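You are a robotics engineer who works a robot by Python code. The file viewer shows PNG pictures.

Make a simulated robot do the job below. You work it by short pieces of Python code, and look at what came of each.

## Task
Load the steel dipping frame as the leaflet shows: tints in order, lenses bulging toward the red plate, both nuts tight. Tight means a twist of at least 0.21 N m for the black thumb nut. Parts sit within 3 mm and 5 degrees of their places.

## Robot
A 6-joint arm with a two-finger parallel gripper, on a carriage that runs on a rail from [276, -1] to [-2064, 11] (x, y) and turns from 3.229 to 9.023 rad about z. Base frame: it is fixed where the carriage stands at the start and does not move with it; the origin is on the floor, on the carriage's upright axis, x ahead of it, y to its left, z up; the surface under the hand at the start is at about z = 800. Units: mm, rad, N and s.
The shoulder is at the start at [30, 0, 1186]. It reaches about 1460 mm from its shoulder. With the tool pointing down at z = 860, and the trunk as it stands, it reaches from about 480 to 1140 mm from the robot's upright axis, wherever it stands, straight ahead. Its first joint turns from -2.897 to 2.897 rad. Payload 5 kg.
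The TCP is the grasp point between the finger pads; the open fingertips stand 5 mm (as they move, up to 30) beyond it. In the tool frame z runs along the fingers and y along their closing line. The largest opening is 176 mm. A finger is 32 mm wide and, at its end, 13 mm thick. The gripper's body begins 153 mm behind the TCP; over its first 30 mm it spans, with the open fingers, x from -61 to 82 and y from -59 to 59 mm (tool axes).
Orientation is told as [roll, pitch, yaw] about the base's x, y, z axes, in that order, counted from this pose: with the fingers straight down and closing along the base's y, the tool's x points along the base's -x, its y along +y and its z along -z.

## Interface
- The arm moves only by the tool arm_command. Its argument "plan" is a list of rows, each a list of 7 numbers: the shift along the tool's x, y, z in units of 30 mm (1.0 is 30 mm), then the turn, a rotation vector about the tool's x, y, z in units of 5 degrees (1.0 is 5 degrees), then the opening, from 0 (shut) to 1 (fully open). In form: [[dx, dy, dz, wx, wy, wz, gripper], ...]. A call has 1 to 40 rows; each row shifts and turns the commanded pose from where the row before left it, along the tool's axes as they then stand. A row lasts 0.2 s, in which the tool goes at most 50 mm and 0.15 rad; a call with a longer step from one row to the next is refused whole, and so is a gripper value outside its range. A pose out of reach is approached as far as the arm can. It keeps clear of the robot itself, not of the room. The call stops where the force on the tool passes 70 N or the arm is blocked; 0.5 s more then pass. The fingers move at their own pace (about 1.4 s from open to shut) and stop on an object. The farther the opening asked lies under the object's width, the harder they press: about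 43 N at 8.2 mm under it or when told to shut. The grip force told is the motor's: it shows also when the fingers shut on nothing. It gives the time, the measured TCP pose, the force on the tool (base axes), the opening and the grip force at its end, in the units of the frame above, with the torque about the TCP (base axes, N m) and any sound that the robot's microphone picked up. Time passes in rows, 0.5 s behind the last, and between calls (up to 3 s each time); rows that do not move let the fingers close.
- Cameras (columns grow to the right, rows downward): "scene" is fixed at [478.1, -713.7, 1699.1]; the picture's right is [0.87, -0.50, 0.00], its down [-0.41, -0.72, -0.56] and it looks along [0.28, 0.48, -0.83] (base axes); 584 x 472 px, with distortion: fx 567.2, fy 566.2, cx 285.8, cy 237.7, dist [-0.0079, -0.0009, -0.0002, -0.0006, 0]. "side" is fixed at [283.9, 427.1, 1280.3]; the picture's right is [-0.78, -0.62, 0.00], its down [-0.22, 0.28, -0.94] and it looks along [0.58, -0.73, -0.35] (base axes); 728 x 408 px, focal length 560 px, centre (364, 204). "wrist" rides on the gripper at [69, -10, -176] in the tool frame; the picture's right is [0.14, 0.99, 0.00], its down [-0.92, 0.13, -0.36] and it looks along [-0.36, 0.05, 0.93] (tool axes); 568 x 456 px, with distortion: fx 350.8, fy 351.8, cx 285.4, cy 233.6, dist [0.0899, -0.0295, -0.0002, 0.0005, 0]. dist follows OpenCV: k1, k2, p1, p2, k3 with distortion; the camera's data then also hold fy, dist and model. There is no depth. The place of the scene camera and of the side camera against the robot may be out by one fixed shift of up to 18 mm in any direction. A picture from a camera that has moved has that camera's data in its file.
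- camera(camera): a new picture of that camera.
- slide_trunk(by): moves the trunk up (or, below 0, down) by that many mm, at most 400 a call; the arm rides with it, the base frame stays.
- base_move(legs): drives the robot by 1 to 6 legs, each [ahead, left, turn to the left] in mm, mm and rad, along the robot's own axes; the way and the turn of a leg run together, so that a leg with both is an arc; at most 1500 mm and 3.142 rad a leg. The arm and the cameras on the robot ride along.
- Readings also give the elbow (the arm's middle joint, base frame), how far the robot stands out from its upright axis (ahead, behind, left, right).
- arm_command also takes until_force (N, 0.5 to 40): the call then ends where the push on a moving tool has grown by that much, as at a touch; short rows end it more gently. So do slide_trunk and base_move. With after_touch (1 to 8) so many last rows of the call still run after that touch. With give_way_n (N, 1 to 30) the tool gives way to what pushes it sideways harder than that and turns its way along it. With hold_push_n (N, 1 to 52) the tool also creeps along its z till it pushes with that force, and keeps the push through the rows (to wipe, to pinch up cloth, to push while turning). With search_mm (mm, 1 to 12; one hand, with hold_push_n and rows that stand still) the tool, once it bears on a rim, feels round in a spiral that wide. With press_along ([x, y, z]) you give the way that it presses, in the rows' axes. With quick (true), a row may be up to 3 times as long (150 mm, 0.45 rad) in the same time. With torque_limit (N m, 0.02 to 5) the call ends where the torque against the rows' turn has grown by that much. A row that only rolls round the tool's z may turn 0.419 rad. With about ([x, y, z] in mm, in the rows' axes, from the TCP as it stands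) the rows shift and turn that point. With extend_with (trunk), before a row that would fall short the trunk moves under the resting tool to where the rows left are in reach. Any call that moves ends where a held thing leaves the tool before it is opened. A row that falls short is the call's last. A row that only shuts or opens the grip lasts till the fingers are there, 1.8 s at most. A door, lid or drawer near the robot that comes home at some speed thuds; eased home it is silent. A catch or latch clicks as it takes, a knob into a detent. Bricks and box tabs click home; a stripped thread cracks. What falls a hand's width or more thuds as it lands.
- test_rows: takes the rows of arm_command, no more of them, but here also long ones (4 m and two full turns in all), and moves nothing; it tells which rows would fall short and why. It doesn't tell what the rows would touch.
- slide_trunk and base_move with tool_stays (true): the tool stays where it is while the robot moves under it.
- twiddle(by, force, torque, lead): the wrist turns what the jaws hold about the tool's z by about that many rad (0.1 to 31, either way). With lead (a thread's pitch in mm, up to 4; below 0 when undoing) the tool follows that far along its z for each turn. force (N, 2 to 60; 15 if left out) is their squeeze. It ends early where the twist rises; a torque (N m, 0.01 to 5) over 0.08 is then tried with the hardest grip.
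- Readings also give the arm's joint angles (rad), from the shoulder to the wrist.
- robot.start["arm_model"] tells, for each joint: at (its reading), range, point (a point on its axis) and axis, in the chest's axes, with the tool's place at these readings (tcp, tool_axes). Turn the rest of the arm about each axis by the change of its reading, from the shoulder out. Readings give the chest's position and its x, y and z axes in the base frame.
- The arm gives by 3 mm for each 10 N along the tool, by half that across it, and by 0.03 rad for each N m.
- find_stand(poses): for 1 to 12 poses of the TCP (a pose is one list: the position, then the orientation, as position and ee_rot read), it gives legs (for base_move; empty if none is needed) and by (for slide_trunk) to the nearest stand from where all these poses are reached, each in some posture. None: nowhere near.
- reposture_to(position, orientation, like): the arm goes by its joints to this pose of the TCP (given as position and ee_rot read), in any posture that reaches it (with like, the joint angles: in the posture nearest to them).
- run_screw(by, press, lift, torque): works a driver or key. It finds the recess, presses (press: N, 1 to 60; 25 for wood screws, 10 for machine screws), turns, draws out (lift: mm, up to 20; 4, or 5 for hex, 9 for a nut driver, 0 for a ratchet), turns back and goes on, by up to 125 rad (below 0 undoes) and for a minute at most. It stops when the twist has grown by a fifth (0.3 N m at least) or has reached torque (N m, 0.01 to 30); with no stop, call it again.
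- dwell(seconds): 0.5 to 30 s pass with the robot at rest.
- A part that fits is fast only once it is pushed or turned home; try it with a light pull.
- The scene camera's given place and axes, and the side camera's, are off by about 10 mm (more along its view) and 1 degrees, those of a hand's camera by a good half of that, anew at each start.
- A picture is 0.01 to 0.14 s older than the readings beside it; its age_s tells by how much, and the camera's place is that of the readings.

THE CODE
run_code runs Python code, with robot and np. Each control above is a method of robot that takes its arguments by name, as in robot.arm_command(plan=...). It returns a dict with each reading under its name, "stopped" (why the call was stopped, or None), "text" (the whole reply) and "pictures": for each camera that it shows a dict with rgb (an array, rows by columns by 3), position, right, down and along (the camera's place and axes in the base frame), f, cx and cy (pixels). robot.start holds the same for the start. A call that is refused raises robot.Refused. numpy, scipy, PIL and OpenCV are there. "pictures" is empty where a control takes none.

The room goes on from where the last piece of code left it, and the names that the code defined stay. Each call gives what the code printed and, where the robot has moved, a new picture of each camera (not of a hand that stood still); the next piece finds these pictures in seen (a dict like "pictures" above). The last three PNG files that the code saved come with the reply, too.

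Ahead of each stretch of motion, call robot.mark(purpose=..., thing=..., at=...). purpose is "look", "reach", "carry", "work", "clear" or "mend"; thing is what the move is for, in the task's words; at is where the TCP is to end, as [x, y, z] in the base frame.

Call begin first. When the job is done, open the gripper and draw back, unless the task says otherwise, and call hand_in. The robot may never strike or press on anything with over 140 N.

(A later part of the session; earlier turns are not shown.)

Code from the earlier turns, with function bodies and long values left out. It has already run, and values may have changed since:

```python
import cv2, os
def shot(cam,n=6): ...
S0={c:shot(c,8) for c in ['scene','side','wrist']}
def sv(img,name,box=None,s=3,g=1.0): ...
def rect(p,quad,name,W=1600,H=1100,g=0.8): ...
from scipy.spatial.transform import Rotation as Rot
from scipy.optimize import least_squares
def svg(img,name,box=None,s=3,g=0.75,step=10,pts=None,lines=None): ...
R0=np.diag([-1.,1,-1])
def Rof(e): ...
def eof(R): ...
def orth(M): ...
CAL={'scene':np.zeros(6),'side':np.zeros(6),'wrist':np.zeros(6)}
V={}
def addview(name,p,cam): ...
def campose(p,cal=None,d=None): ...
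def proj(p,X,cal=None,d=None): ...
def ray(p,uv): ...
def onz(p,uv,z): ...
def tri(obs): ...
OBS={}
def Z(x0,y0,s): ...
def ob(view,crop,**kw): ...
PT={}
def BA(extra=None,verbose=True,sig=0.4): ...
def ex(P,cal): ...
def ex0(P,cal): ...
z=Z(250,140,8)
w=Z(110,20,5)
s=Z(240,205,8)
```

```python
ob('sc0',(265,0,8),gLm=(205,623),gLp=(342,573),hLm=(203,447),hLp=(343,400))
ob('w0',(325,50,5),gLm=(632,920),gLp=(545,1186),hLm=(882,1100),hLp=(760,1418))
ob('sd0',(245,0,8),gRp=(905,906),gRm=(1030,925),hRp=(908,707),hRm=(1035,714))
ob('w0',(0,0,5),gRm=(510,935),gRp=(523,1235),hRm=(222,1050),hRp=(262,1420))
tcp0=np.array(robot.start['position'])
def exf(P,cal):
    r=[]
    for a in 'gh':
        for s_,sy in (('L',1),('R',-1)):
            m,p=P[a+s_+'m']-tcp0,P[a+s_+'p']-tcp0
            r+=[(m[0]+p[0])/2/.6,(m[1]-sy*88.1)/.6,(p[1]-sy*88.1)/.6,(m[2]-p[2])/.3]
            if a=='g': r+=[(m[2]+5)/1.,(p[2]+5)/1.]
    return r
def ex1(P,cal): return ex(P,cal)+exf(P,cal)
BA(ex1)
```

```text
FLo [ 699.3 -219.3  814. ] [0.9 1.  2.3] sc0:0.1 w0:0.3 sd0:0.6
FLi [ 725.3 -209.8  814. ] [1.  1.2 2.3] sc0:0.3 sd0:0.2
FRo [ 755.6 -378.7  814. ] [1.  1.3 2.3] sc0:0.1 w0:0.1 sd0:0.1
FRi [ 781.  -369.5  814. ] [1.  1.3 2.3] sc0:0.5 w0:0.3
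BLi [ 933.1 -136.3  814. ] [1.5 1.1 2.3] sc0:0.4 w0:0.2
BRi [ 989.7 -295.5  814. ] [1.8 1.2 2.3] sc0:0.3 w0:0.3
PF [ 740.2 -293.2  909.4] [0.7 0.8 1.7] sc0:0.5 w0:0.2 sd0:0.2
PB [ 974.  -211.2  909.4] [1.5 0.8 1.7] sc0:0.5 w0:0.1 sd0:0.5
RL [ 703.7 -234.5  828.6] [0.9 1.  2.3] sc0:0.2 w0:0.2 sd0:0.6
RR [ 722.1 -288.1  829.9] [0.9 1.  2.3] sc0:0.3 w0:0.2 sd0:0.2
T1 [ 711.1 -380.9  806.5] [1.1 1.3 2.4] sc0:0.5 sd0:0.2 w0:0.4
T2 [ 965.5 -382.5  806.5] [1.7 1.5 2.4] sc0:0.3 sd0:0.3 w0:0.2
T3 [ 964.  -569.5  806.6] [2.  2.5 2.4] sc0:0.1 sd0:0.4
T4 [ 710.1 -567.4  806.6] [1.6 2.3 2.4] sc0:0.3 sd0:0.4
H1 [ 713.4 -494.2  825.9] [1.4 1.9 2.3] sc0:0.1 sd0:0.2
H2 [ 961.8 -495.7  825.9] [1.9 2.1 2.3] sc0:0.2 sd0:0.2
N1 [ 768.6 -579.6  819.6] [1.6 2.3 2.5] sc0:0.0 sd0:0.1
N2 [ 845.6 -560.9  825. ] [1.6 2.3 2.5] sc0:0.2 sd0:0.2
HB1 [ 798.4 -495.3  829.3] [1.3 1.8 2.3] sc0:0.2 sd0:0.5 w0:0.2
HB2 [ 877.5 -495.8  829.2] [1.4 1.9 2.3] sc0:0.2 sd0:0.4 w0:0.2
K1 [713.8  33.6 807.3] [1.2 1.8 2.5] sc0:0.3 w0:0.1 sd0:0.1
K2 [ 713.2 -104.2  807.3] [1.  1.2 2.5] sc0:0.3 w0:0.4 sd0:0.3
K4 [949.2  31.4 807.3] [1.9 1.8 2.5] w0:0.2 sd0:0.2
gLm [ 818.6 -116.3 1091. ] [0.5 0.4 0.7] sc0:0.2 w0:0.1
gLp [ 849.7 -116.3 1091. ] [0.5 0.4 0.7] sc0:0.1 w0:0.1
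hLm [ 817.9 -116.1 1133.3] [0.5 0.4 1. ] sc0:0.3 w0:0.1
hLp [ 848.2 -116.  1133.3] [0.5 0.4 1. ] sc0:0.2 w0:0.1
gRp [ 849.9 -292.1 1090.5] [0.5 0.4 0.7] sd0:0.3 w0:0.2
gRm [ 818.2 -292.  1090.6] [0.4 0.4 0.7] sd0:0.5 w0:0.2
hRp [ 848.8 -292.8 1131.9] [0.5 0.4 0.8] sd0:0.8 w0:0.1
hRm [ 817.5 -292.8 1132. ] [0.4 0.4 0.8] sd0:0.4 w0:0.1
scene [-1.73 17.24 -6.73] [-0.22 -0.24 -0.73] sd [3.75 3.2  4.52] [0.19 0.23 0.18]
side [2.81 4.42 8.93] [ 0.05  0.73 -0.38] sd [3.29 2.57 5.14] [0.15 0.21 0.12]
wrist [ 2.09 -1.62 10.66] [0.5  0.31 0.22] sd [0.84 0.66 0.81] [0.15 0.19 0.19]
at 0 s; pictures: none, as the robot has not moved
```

```python
from scipy.spatial.transform import Slerp
ST={'p':np.array(robot.start['position'],float),'R':Rof(robot.start['ee_rot']),'g':176.0,'r':robot.start}
LOG=[]
def Ry(deg): return Rof([0,0,np.radians(deg)])
def upd(r,quiet=False):
    ST['p']=np.array(r['position'],float); ST['R']=Rof(r['ee_rot']); ST['r']=r; LOG.append({k:v for k,v in r.items() if k!='pictures'})
    if not quiet: print('t',r['time'],'p',ST['p'],'rot deg',np.degrees(r['ee_rot']),'F',r['contact_force'],'M',r['moment'],'open',r['opening'],'gf',r['grip_force'],'stop',r['stopped'],{k:v for k,v in r.items() if k not in robot.start and k!='pictures'})
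    return r
def mkpath(wps,v=40.,w=0.12,blend=30.,p0=None,R_0=None,g0=None,ease=2.0):
    # wps: (pos,R,opening mm); returns poses per row
    P=[ST['p'] if p0 is None else p0]; Rs=[ST['R'] if R_0 is None else R_0]; G=[ST['g'] if g0 is None else g0]
    for p,R,g in wps:
        P.append(P[-1] if p is None else np.array(p,float)); Rs.append(Rs[-1] if R is None else R); G.append(G[-1] if g is None else g)
    P=np.array(P); RR=Rot.from_matrix(np.array(Rs)); n=len(P)-1
    L=np.linalg.norm(np.diff(P,axis=0),axis=1)
    s=np.linspace(0,n,400*n+1)
    X=np.stack([np.interp(s,np.arange(n+1),P[:,k]) for k in range(3)],1)
    for i in range(1,n):
        if L[i-1]<1e-3 or L[i]<1e-3: continue
        a=min(blend/L[i-1],.5); b=min(blend/L[i],.5); m=(s>=i-a)&(s<=i+b)
        t=np.where(s[m]<i,(s[m]-(i-a))/a*.5,.5+(s[m]-i)/b*.5)[:,None]
        A=P[i]+(P[i-1]-P[i])*a; B=P[i]+(P[i+1]-P[i])*b
        X[m]=(1-t)**2*A+2*t*(1-t)*P[i]+t*t*B
    sl=Slerp(np.arange(n+1),RR); Q=sl(s)
    c=np.concatenate([[0],np.cumsum(np.maximum(np.linalg.norm(np.diff(X,axis=0),axis=1)/v,(Q[:-1].inv()*Q[1:]).magnitude()/w)+1e-9)])
    N=int(np.ceil(c[-1]+ease)); k=np.arange(N)+.5
    sp=np.minimum(1,np.minimum(k,N-k)/max(ease,1e-6)); cc=np.cumsum(sp)/sp.sum()*c[-1]
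    ss=np.clip(np.interp(cc,c,s),0,n)
    return [(np.array([np.interp(q,s,X[:,j]) for j in range(3)]),sl(q).as_matrix(),float(np.interp(q,np.arange(n+1),G))) for q in ss],P[0],Rs[0]
def rows(poses,p,R):
    out=[]
    for q,Q,g in poses:
        out.append([float(x) for x in np.r_[R.T@(q-p)/30,np.degrees(Rot.from_matrix(R.T@Q).as_rotvec())/5,np.clip(g/176,0,1)]]); p,R=q,Q
    return out
def go(wps,v=40.,w=0.12,blend=30.,ease=2.0,hold=0,gnow=None,test=False,**kw):
    poses,p,R=mkpath(wps,v,w,blend,ease=ease,g0=gnow)
    poses+= [poses[-1]]*hold
    pl=rows(poses,p,R)
    if test: print(len(pl),robot.test_rows(plan=pl)['text']); return
    assert len(pl)<=40,len(pl)
    r=robot.arm_command(plan=pl,**kw); ST['g']=poses[-1][2]; ST['cmd']=poses[-1]
    upd(r); print('   rows',len(pl),'err',ST['p']-poses[-1][0],np.degrees(Rot.from_matrix(ST['R']@poses[-1][1].T).as_rotvec()))
    return r
def grip(g,n=1,**kw):
    r=robot.arm_command(plan=[[0,0,0,0,0,0,g/176]]*n,**kw); ST['g']=g; return upd(r)
def look(tag,cams=('wrist','scene','side'),n=8):
    for c in cams:
        p=addview({'wrist':'w','scene':'sc','side':'sd'}[c]+str(tag),shot(c,n if c=='wrist' else 2),c); p['tcp']=ST['p'].copy(); p['Rt']=ST['R'].copy(); p['open']=ST['r']['opening']
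        if c=='wrist': print('cam in tool',ST['R'].T@(p['position']-ST['p']),np.degrees(Rot.from_matrix(ST['R'].T@p['Rc']).as_rotvec()))
for k in ('w0','sc0','sd0'): V[k]['tcp']=ST['p'].copy(); V[k]['Rt']=ST['R'].copy(); V[k]['open']=176.2
p=V['w0'];print('cam in tool',p['position'],ST['R'].T@(p['position']-ST['p']),np.degrees(Rot.from_matrix(ST['R'].T@p['Rc']).as_rotvec()))
robot.mark(purpose='reach',thing='first comb',at=[835,-422,945])
go([([835,-422,945],Ry(0),20)],v=35)
look(1)
svg(V['w1'],'a.png',None,3,step=20);
```

```text
cam in tool [ 764.4 -212.7 1272.2] [  69.55   -8.4  -176.36] [-17.52 -15.26  80.99]
t 2.5 p [ 834.  -420.1  947.1] rot deg [0.23 0.   0.23] F [-0.3, 0.0, -0.2] M [-0.02, -0.01, 0.0] open 19.7 gf 0.1 stop None {"joints allow a turn about the tool's z of": [3.491, -2.443]}
   rows 10 err [-1.   1.9  2.1] [0.23 0.   0.23]
cam in tool [  68.44   -9.73 -174.94] [-17.47 -15.12  81.19]
at 2 s; pictures: scene, wrist, side, a.png
```

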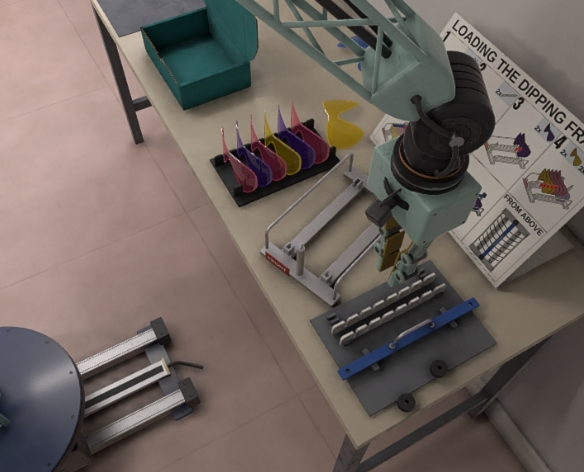

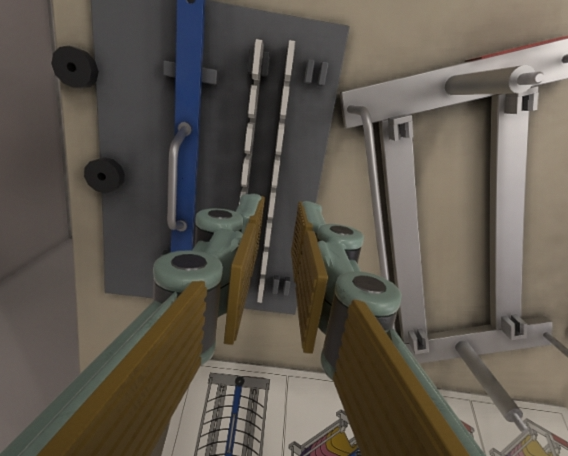

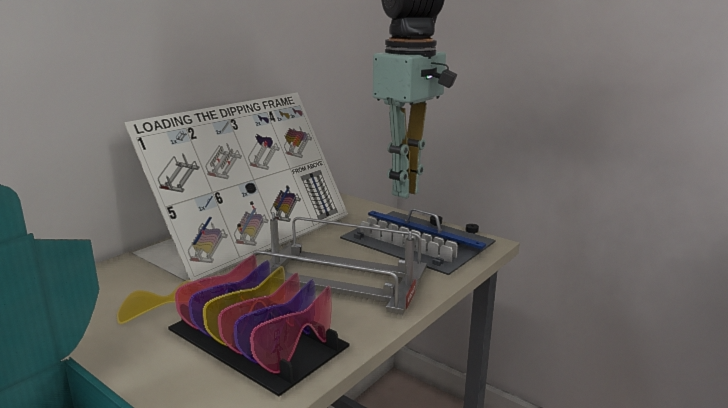

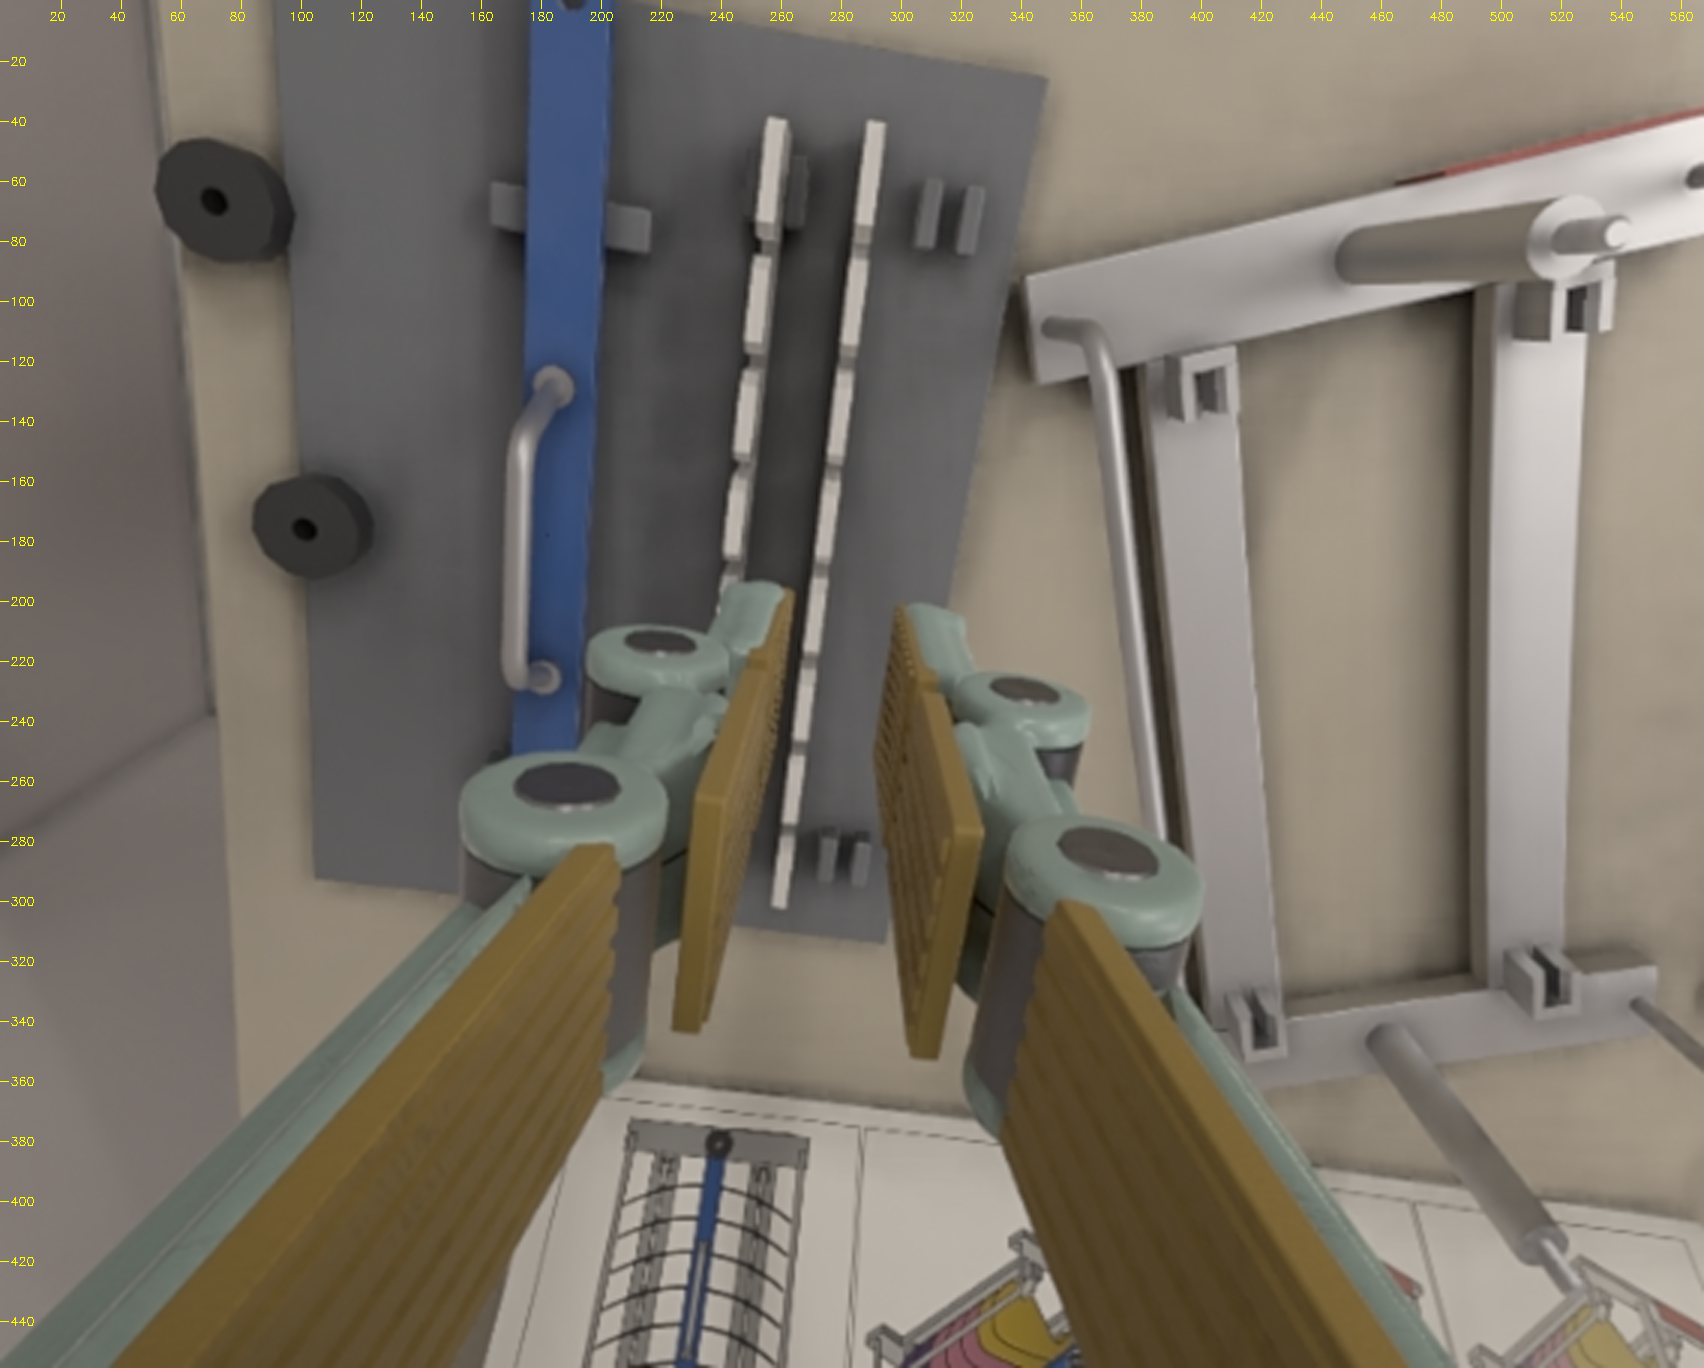

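```python
print(ST['r']['text'])
for p in (seen['wrist'],V['w1'],robot.camera(camera='wrist')['pictures']['wrist']): print(p['position'],[list(p[k]) for k in ('right','along')])
svg(V['w1'],'a.png',(325,10,568,160),7)
svg(V['w1'],'b.png',(380,295,568,440),8)
svg(V['w1'],'c.png',(40,0,340,320),5);
```

```text
time: 2.5
position: [834.0, -420.1, 947.1]
ee_rot: [0.004, 0.0, 0.004]
contact_force: [-0.3, 0.0, -0.2]
moment: [-0.02, -0.01, 0.0]
opening: 19.7
grip_force: 0.1
joint angles: [0.483, 0.883, 0.0, 1.428, 0.003, 0.833, -0.49]
elbow: [498.4, -246.7, 1564.3]
joints allow a turn about the tool's z of: [3.491, -2.443]
trunk travel left (down, up): [-153.0, 197.0]
robot x, y, heading: [1.3, -1.8, -0.004]
stands out: [905.0, 2295.0, 356.0, 488.0]
chest position: [0.2, -0.4, 1185.9]
chest axes: [[1.0, 0.0, 0.0], [0.0, 1.0, 0.0], [0.0, 0.0, 1.0]]
[ 765.6 -430.8 1122. ] [[np.float64(-0.1399), np.float64(0.9902), np.float64(0.0054)], [np.float64(0.3577), np.float64(0.0556), np.float64(-0.9322)]]
[ 765.6 -430.8 1122. ] [[np.float64(-0.1399), np.float64(0.9902), np.float64(0.0054)], [np.float64(0.3577), np.float64(0.0556), np.float64(-0.9322)]]
[ 765.6 -430.8 1122. ] [[np.float64(-0.1399), np.float64(0.9902), np.float64(0.0054)], [np.float64(0.3577), np.float64(0.0556), np.float64(-0.9322)]]
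at 2 s; pictures: a.png, b.png, c.png
```

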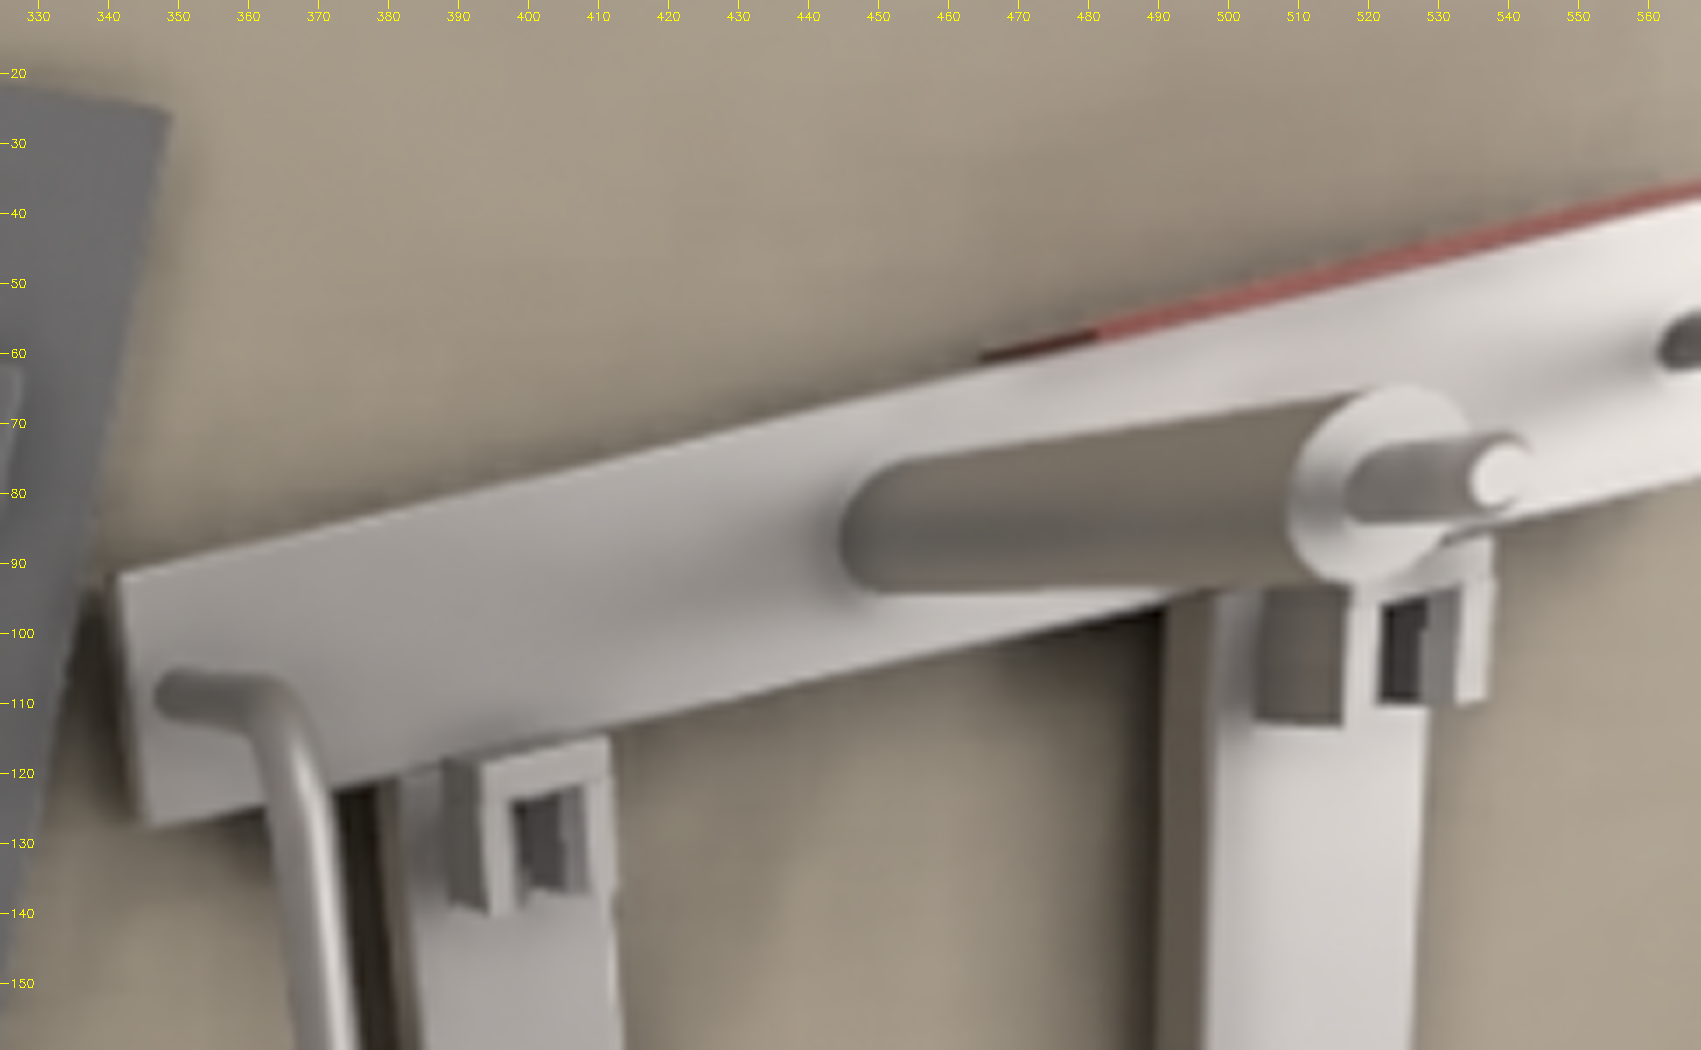

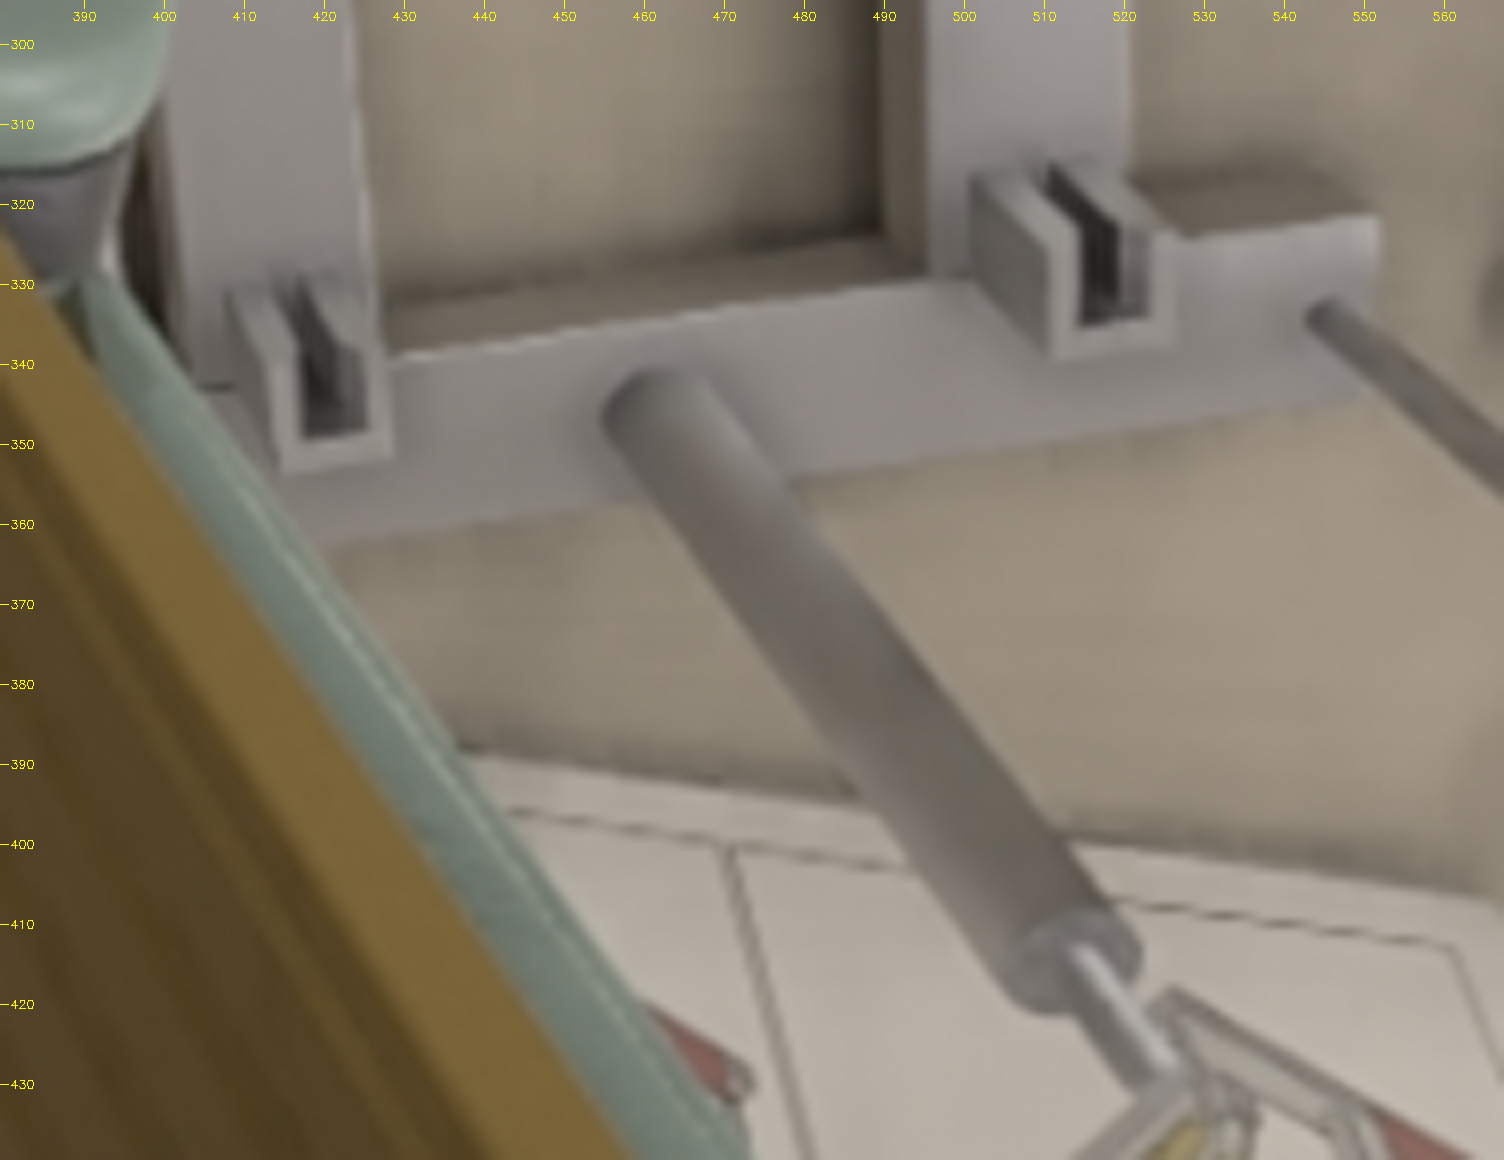

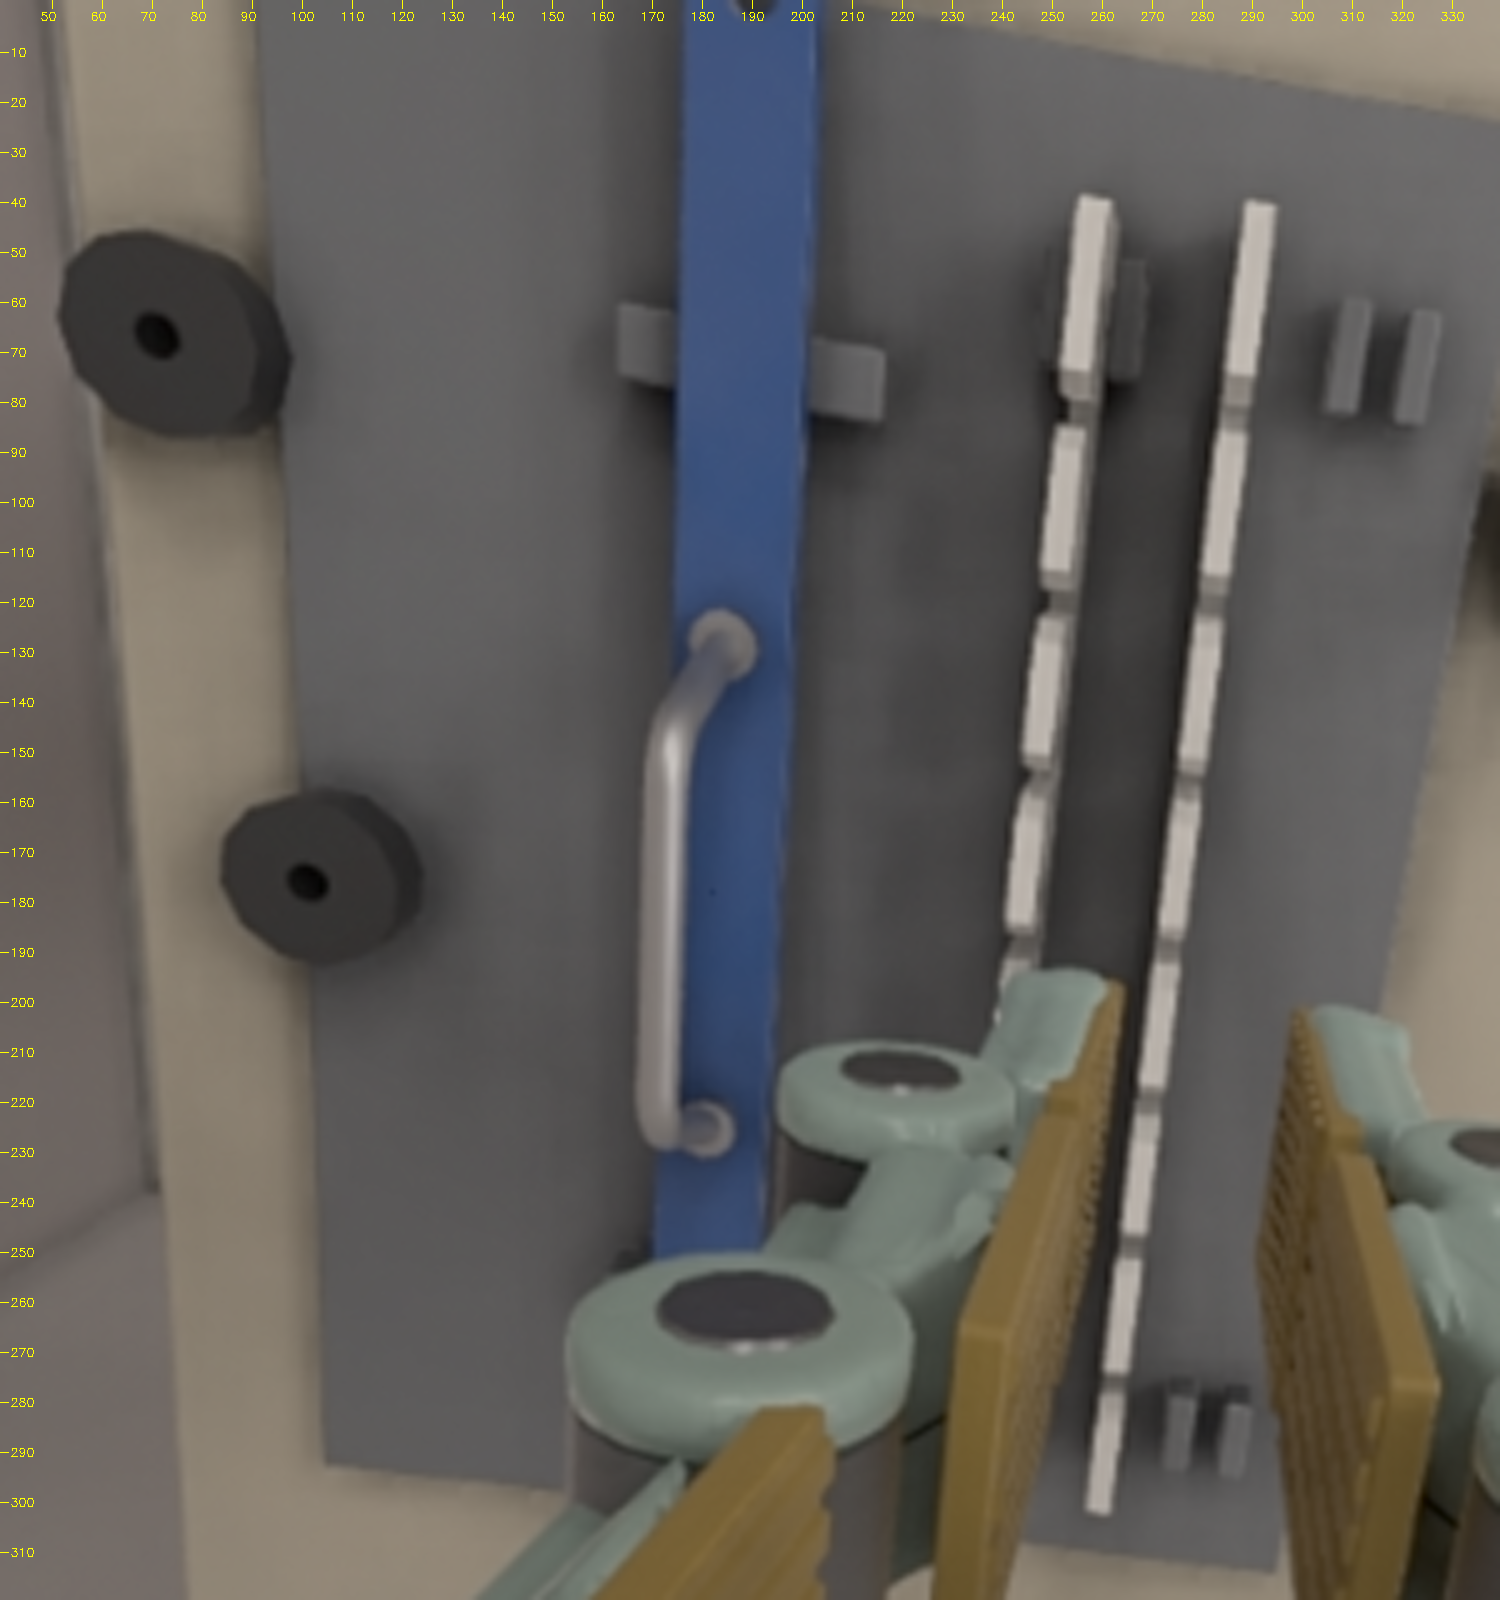

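```python
ob('w1',(325,10,7),T1=(172,113),FRo=(119,573),FRi=(147,828),PF=(1503,474),RR=(1098,334),shF=(1383,486),sFRa=(481,762),sFRb=(610,735))
ob('w1',(380,295,8),BLi=(1379,215),shB=(1072,962),sBRa=(281,473),sBRb=(394,456),sBLa=(1053,362),sBLb=(1173,343))
ob('w1',(40,0,5),N1=(157,335),N2=(308,882),T3=(324,1465),T2=(1277,1573),HB1=(723,645),HB2=(706,1130),jA=(1418,367),jB=(1349,356),jC=(1234,1437),jD=(1180,1432))
ob('w0',(0,0,5),jA=(594,254),jB=(542,246),jC=(621,1065),jD=(577,1060))
ob('w0',(110,20,5),shF=(428,168),shB=(745,1340),sFRa=(294,322),sFRb=(354,308),sBRa=(563,1209),sBRb=(613,1200),sBLa=(887,1148),sBLb=(936,1139))
ob('sc0',(250,140,8),shF=(408,868),shB=(1100,192))
ob('sd0',(240,205,8),shF=(1357,274),shB=(272,114))
BA(ex1)
svg(V['sd1'],'a.png',(370,90,450,210),10)
svg(V['sc1'],'b.png',(360,210,440,300),10);
```

```text
FLo [ 698.6 -219.6  809.2] [0.8 0.8 1.3] sc0:0.1 w0:0.3 sd0:0.8
FLi [ 724.9 -210.1  809.2] [0.9 1.  1.3] sc0:0.3 sd0:0.2
FRo [ 755.4 -380.8  809.2] [0.7 0.7 1.3] sc0:0.2 w0:0.3 sd0:0.2 w1:0.2
FRi [ 781.5 -371.9  809.2] [0.7 0.7 1.3] sc0:0.5 w0:0.2 w1:0.1
BLi [ 935.6 -135.7  809.2] [1.  0.9 1.3] sc0:0.3 w0:0.4 w1:0.1
BRi [ 992.8 -296.8  809.2] [1.2 0.8 1.3] sc0:0.2 w0:0.2
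PF [ 740.  -294.7  905.3] [0.6 0.6 1. ] sc0:0.6 w0:0.6 sd0:0.4 w1:0.3
PB [ 977.1 -211.3  905.3] [1.  0.7 1.1] sc0:0.4 w0:0.2 sd0:0.8
RL [ 703.  -235.   823.9] [0.7 0.8 1.4] sc0:0.1 w0:0.2 sd0:0.4
RR [ 721.8 -289.1  825.4] [0.7 0.7 1.3] sc0:0.3 w0:0.2 sd0:0.3 w1:0.2
T1 [ 710.4 -383.2  801.7] [0.8 0.8 1.4] sc0:0.5 sd0:0.2 w0:0.5 w1:0.2
T2 [ 968.9 -385.2  801.6] [1.1 0.8 1.4] sc0:0.1 sd0:0.5 w0:0.6 w1:0.5
T3 [ 967.9 -574.7  801.7] [1.3 1.3 1.4] sc0:0.5 sd0:0.2 w1:0.3
T4 [ 709.6 -572.   801.7] [1.1 1.3 1.4] sc0:0.3 sd0:0.4
H1 [ 712.9 -497.8  821.2] [1.  1.1 1.4] sc0:0.1 sd0:0.2
H2 [ 964.9 -499.4  821.2] [1.3 1.2 1.4] sc0:0.2 sd0:0.3
N1 [ 769.3 -584.2  814.3] [1.  1.2 1.5] sc0:0.2 sd0:0.3 w1:0.1
N2 [ 847.1 -565.1  819.7] [1.  1.2 1.6] sc0:0.3 sd0:0.4 w1:0.2
HB1 [ 799.  -498.9  824.9] [0.8 0.9 1.5] sc0:0.2 sd0:0.6 w0:0.3 w1:0.1
HB2 [ 879.1 -499.3  825. ] [1.  1.  1.5] sc0:0.2 sd0:0.6 w0:0.4 w1:0.2
K1 [713.4  36.4 802. ] [1.1 1.1 1.4] sc0:0.4 w0:0.1 sd0:0.1
K2 [ 712.7 -103.2  802. ] [0.9 0.9 1.4] sc0:0.4 w0:0.3 sd0:0.1
K4 [952.   34.4 802. ] [1.4 1.1 1.4] w0:0.0 sd0:0.0
gLm [ 818.6 -116.1 1091.3] [0.4 0.4 0.7] sc0:0.2 w0:0.1
gLp [ 849.7 -116.1 1091.3] [0.5 0.4 0.7] sc0:0.1 w0:0.1
hLm [ 817.6 -116.  1134.1] [0.4 0.4 0.9] sc0:0.4 w0:0.1
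hLp [ 847.9 -115.9 1134. ] [0.5 0.4 0.9] sc0:0.2 w0:0.2
gRp [ 850.2 -292.3 1090.3] [0.4 0.4 0.7] sd0:0.4 w0:0.2
gRm [ 818.3 -292.2 1090.3] [0.4 0.4 0.7] sd0:0.5 w0:0.2
hRp [ 849.  -292.9 1132. ] [0.5 0.4 0.8] sd0:1.0 w0:0.2
hRm [ 817.5 -293.  1132.1] [0.4 0.4 0.8] sd0:0.2 w0:0.1
shF [ 740.1 -295.6  892.4] [0.6 0.6 1.1] w1:0.2 w0:0.3 sc0:0.4 sd0:0.4
sFRa [ 769.5 -339.9  824.9] [0.7 0.7 1.5] w1:0.3 w0:0.4
sFRb [ 765.  -326.8  825. ] [0.7 0.7 1.5] w1:0.1 w0:0.1
shB [ 977.1 -211.5  892. ] [0.9 0.7 1.1] w1:0.2 w0:0.3 sc0:0.3 sd0:0.7
sBRa [ 981.6 -265.2  825.5] [1.1 0.8 1.5] w1:0.1 w0:0.1
sBRb [ 977.4 -252.   824.9] [1.1 0.8 1.5] w1:0.1 w0:0.2
sBLa [ 952.  -179.9  825.2] [1.1 0.8 1.5] w1:0.1 w0:0.2
sBLb [ 947.5 -167.1  825. ] [1.  0.8 1.5] w1:0.0 w0:0.1
jA [ 744.7 -397.9  812.3] [0.8 0.8 1.6] w1:0.0 w0:0.1
jB [ 744.8 -408.7  812.8] [0.8 0.8 1.7] w1:0.2 w0:0.2
jC [ 934.2 -399.5  811.1] [1.1 0.8 1.7] w1:0.2 w0:0.2
jD [ 934.  -410.1  812.1] [1.1 0.8 1.7] w1:0.2 w0:0.3
scene [ -4.38  17.25 -16.58] [-0.38 -0.09 -0.76] sd [3.03 2.85 2.28] [0.16 0.18 0.12]
side [ 4.17  6.   -2.08] [ 0.01  0.64 -0.4 ] sd [2.4  2.15 2.71] [0.12 0.14 0.11]
wrist [ 2.82 -1.69  9.91] [0.48 0.27 0.16] sd [0.57 0.57 0.73] [0.12 0.13 0.14]
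at 2 s; pictures: a.png, b.png
```

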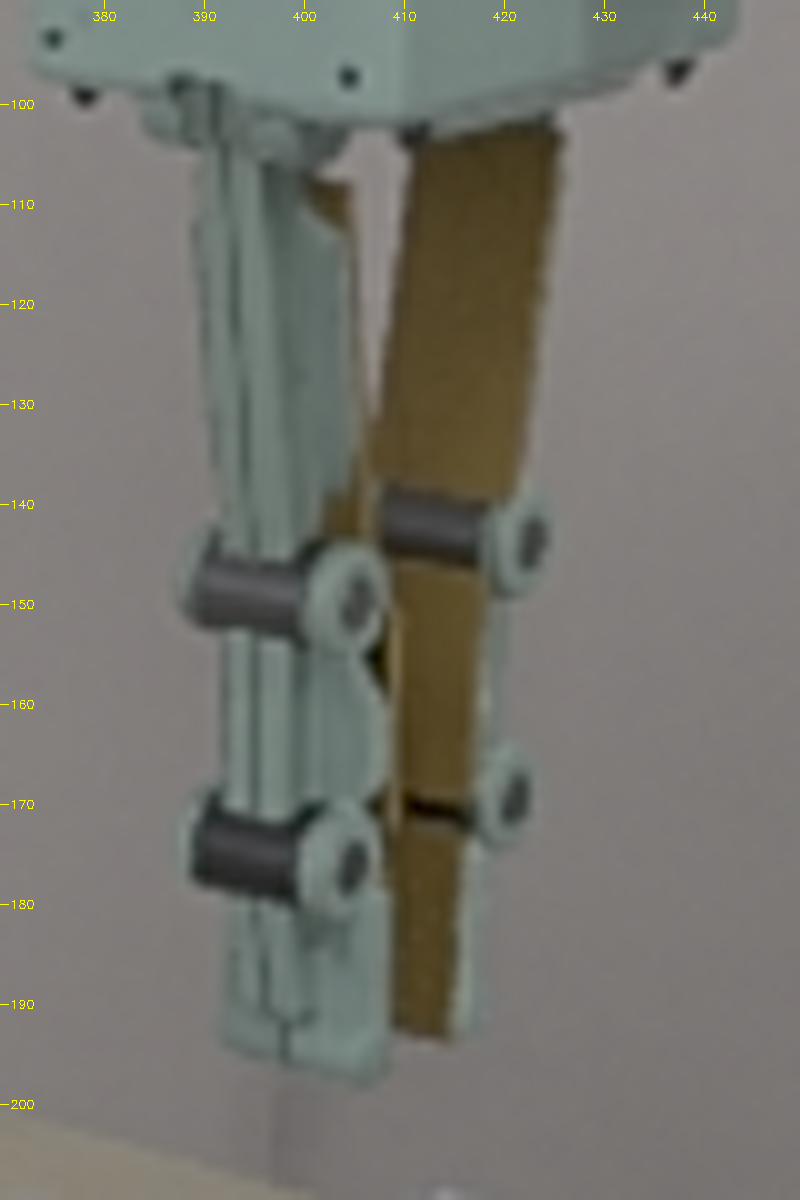

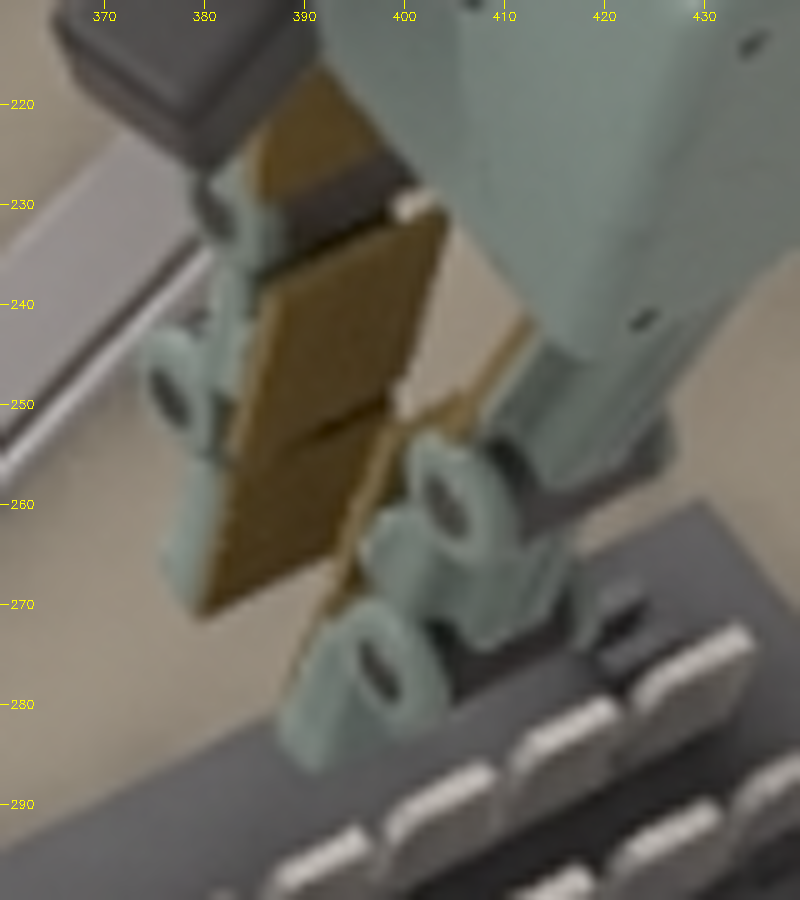

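```python
w=Z(40,0,5); s=Z(370,90,10); z=Z(360,210,10)
def T(o,nm=''):
    X=tri(o); print(nm,X,[float(np.linalg.norm(proj(v,X)-uv).round(1)) for v,uv in o.items()]); return X
a=T({'w1':w(1124,984),'sd1':s(452,1043)},'tipR'); b=T({'w1':w(1294,1009),'sc1':z(207,617)},'tipL')
print(ST['R'].T@(a-ST['p']),ST['R'].T@(b-ST['p']))
z=Z(295,245,7); w0=Z(0,0,5); s=Z(320,180,7)
c1=[(1250,292),(1224,505),(1201,698),(1180,870),(1160,1030),(1141,1180),(1124,1318),(1104,1455)]
c1s=[(305,550),(403,500),(498,450),(589,402),(679,354),(766,307),(853,261),(942,214)]
c1w=[(414,192),(425,342),(436,477),(447,605),(457,722),(467,838),None,None]
for a,b,c in zip(c1,c1s,c1w):
    o={'w1':w(*a),'sc0':z(*b)}
    if c:o['w0']=w0(*c)
    T(o,'c1')
c2=[(1085,288),(1062,502),(1043,694),(1025,866)]
c2s=[(366,624),(466,573),(561,522),(655,473)]; c2w=[(297,188),(311,337),(324,472),(336,600)]
for a,b,c in zip(c2,c2s,c2w): T({'w1':w(*a),'sc0':z(*b),'w0':w0(*c)},'c2')
print('c1 ends',onz('w1',w(1260,201),828.5),onz('w1',w(1098,1514),830))
print('c2 end',onz('w1',w(1096,196),828.5))
print('thick',onz('w1',w(1209,505),831.5),onz('w1',w(1239,508),831.5))
print('finger',onz('w1',w(1003,975),920),onz('w1',w(1124,984),918),onz('w1',w(1294,1009),918),onz('w1',w(1408,1024),920))
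w=Z(325,10,7)
print('FR inner',[onz('w1',w(*q),825) for q in [(511,797),(583,781),(589,893),(519,912)]])
print('FL inner',[onz('w1',w(*q),825) for q in [(1379,604),(1460,583),(1456,704),(1374,724)]])
w=Z(380,295,8)
print('BR inner',[onz('w1',w(*q),825) for q in [(302,440),(368,430),(362,350),(297,360)]])
print('BL inner',[onz('w1',w(*q),825) for q in [(1079,327),(1149,317),(1149,229),(1078,240)]])
```

```text
tipR [ 818.91 -430.1   916.96] [0.4, 0.1]
tipL [ 818.74 -410.91  921.09] [1.0, 0.3]
[ 15.13 -10.06  30.1 ] [15.23  9.14 26.05]
c1 [ 740.35 -424.68  833.79] [0.6, 0.2, 0.2]
c1 [ 768.06 -424.77  833.74] [0.4, 0.1, 0.2]
c1 [ 795.16 -424.63  833.99] [0.1, 0.1, 0.2]
c1 [ 821.81 -424.46  833.8 ] [0.2, 0.2, 0.2]
c1 [ 848.13 -424.27  833.98] [0.0, 0.5, 0.7]
c1 [ 874.9  -423.99  833.63] [0.2, 0.4, 0.6]
c1 [ 901.54 -424.01  833.94] [0.8, 0.4]
c1 [ 929.04 -424.18  834.14] [1.0, 0.5]
c2 [ 743.18 -447.81  833.57] [0.4, 0.2, 0.3]
c2 [ 770.96 -448.21  833.47] [0.5, 0.1, 0.3]
c2 [ 797.92 -448.23  833.88] [0.6, 0.1, 0.3]
c2 [ 824.64 -448.43  833.97] [0.6, 0.3, 0.5]
c1 ends [ 728.71 -425.31  828.5 ] [ 942.81 -423.88  830.  ]
c2 end [ 731.4  -448.15  828.5 ]
thick [ 768.2  -427.13  831.5 ] [ 767.98 -422.67  831.5 ]
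finger [ 819.17 -443.49  920.  ] [ 818.84 -429.99  918.  ] [ 819.08 -410.39  918.  ] [ 818.52 -397.46  920.  ]
FR inner [array([ 772.43, -335.78,  825.  ]), array([ 769.84, -328.43,  825.  ]), array([ 781.22, -324.51,  825.  ]), array([ 784.18, -331.66,  825.  ])]
FL inner [array([ 742.76, -250.97,  825.  ]), array([ 739.86, -243.56,  825.  ]), array([ 751.26, -239.15,  825.  ]), array([ 754.17, -246.8 ,  825.  ])]
BR inner [array([ 976.95, -263.61,  825.  ]), array([ 974.31, -256.14,  825.  ]), array([ 963.12, -259.9 ,  825.  ]), array([ 965.69, -267.18,  825.  ])]
BL inner [array([ 947.04, -178.45,  825.  ]), array([ 944.45, -171.08,  825.  ]), array([ 932.72, -175.41,  825.  ]), array([ 935.41, -182.76,  825.  ])]
at 2 s; pictures: none, as the robot has not moved
```

```python
AM=robot.start['arm_model']
def FK(q):
    p=np.array(AM['tcp'],float); R=np.array(AM['tool_axes'],float).T
    for i in range(6,-1,-1):
        ax=np.array(AM['axis'][i],float)
        if not ax.any(): continue
        Q=Rot.from_rotvec(ax/np.linalg.norm(ax)*(q[i]-AM['at'][i])).as_matrix(); c=np.array(AM['point'][i])
        p=c+Q@(p-c); R=Q@R
    return p+np.array([0,0,1186.]),orth(R)
Rm=orth(np.array(AM['tool_axes'],float).T).T@V['w0']['Rc']; tm=np.array([68.9,-9.0,-176.2])
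def camtcp(p):
    R=p['Rc']@Rm.T; return np.array(p['position'])-R@tm,R
def cmp(k,r):
    a,A=FK(r['joint angles']); b,B=camtcp(V[k])
    print(k,'read',np.array(r['position']),np.degrees(r['ee_rot']),'FK',a,np.degrees(eof(A)),'cam',b,np.degrees(eof(B)))
cmp('w0',robot.start);cmp('w1',ST['r'])
ST['p'],ST['R']=camtcp(V['w1'])
robot.mark(purpose='reach',thing='first comb',at=[835.2,-424.4,848])
go([([835.2,-424.4,869],Ry(0.3),12)],v=25)
look(2);cmp('w2',ST['r'])
svg(V['w2'],'a.png',None,3,step=20,pts=[proj('w2',PT[k]) for k in PT if k[0] not in 'gh']);
```

```text
w0 read [ 833.6 -204.3 1095.7] [0.   0.11 0.  ] FK [ 831.89 -204.77 1095.28] [0.03 0.13 0.01] cam [ 833.3  -203.72 1096.  ] [-0.01  0.   -0.  ]
w1 read [ 834.  -420.1  947.1] [0.23 0.   0.23] FK [ 833.89 -420.77  946.59] [0.17 0.06 0.3 ] cam [ 834.4  -420.79  945.82] [0.31 0.03 0.05]
t 4.1 p [ 835.7 -424.9  867.9] rot deg [ 0.   -0.06  0.17] F [-0.3, 0.3, 0.1] M [0.0, -0.04, -0.01] open 13.5 gf 0.2 stop None {"joints allow a turn about the tool's z of": [3.491, -2.443]}
   rows 6 err [ 0.5 -0.5 -1.1] [ 0.   -0.06 -0.13]
cam in tool [  68.45   -9.39 -176.17] [-17.42 -15.25  81.02]
w2 read [ 835.7 -424.9  867.9] [ 0.   -0.06  0.17] FK [ 836.22 -424.37  869.42] [ 0.02 -0.12  0.21] cam [ 836.3  -425.54  867.92] [-0.07 -0.1   0.14]
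at 4 s; pictures: scene, wrist, side, a.png
```

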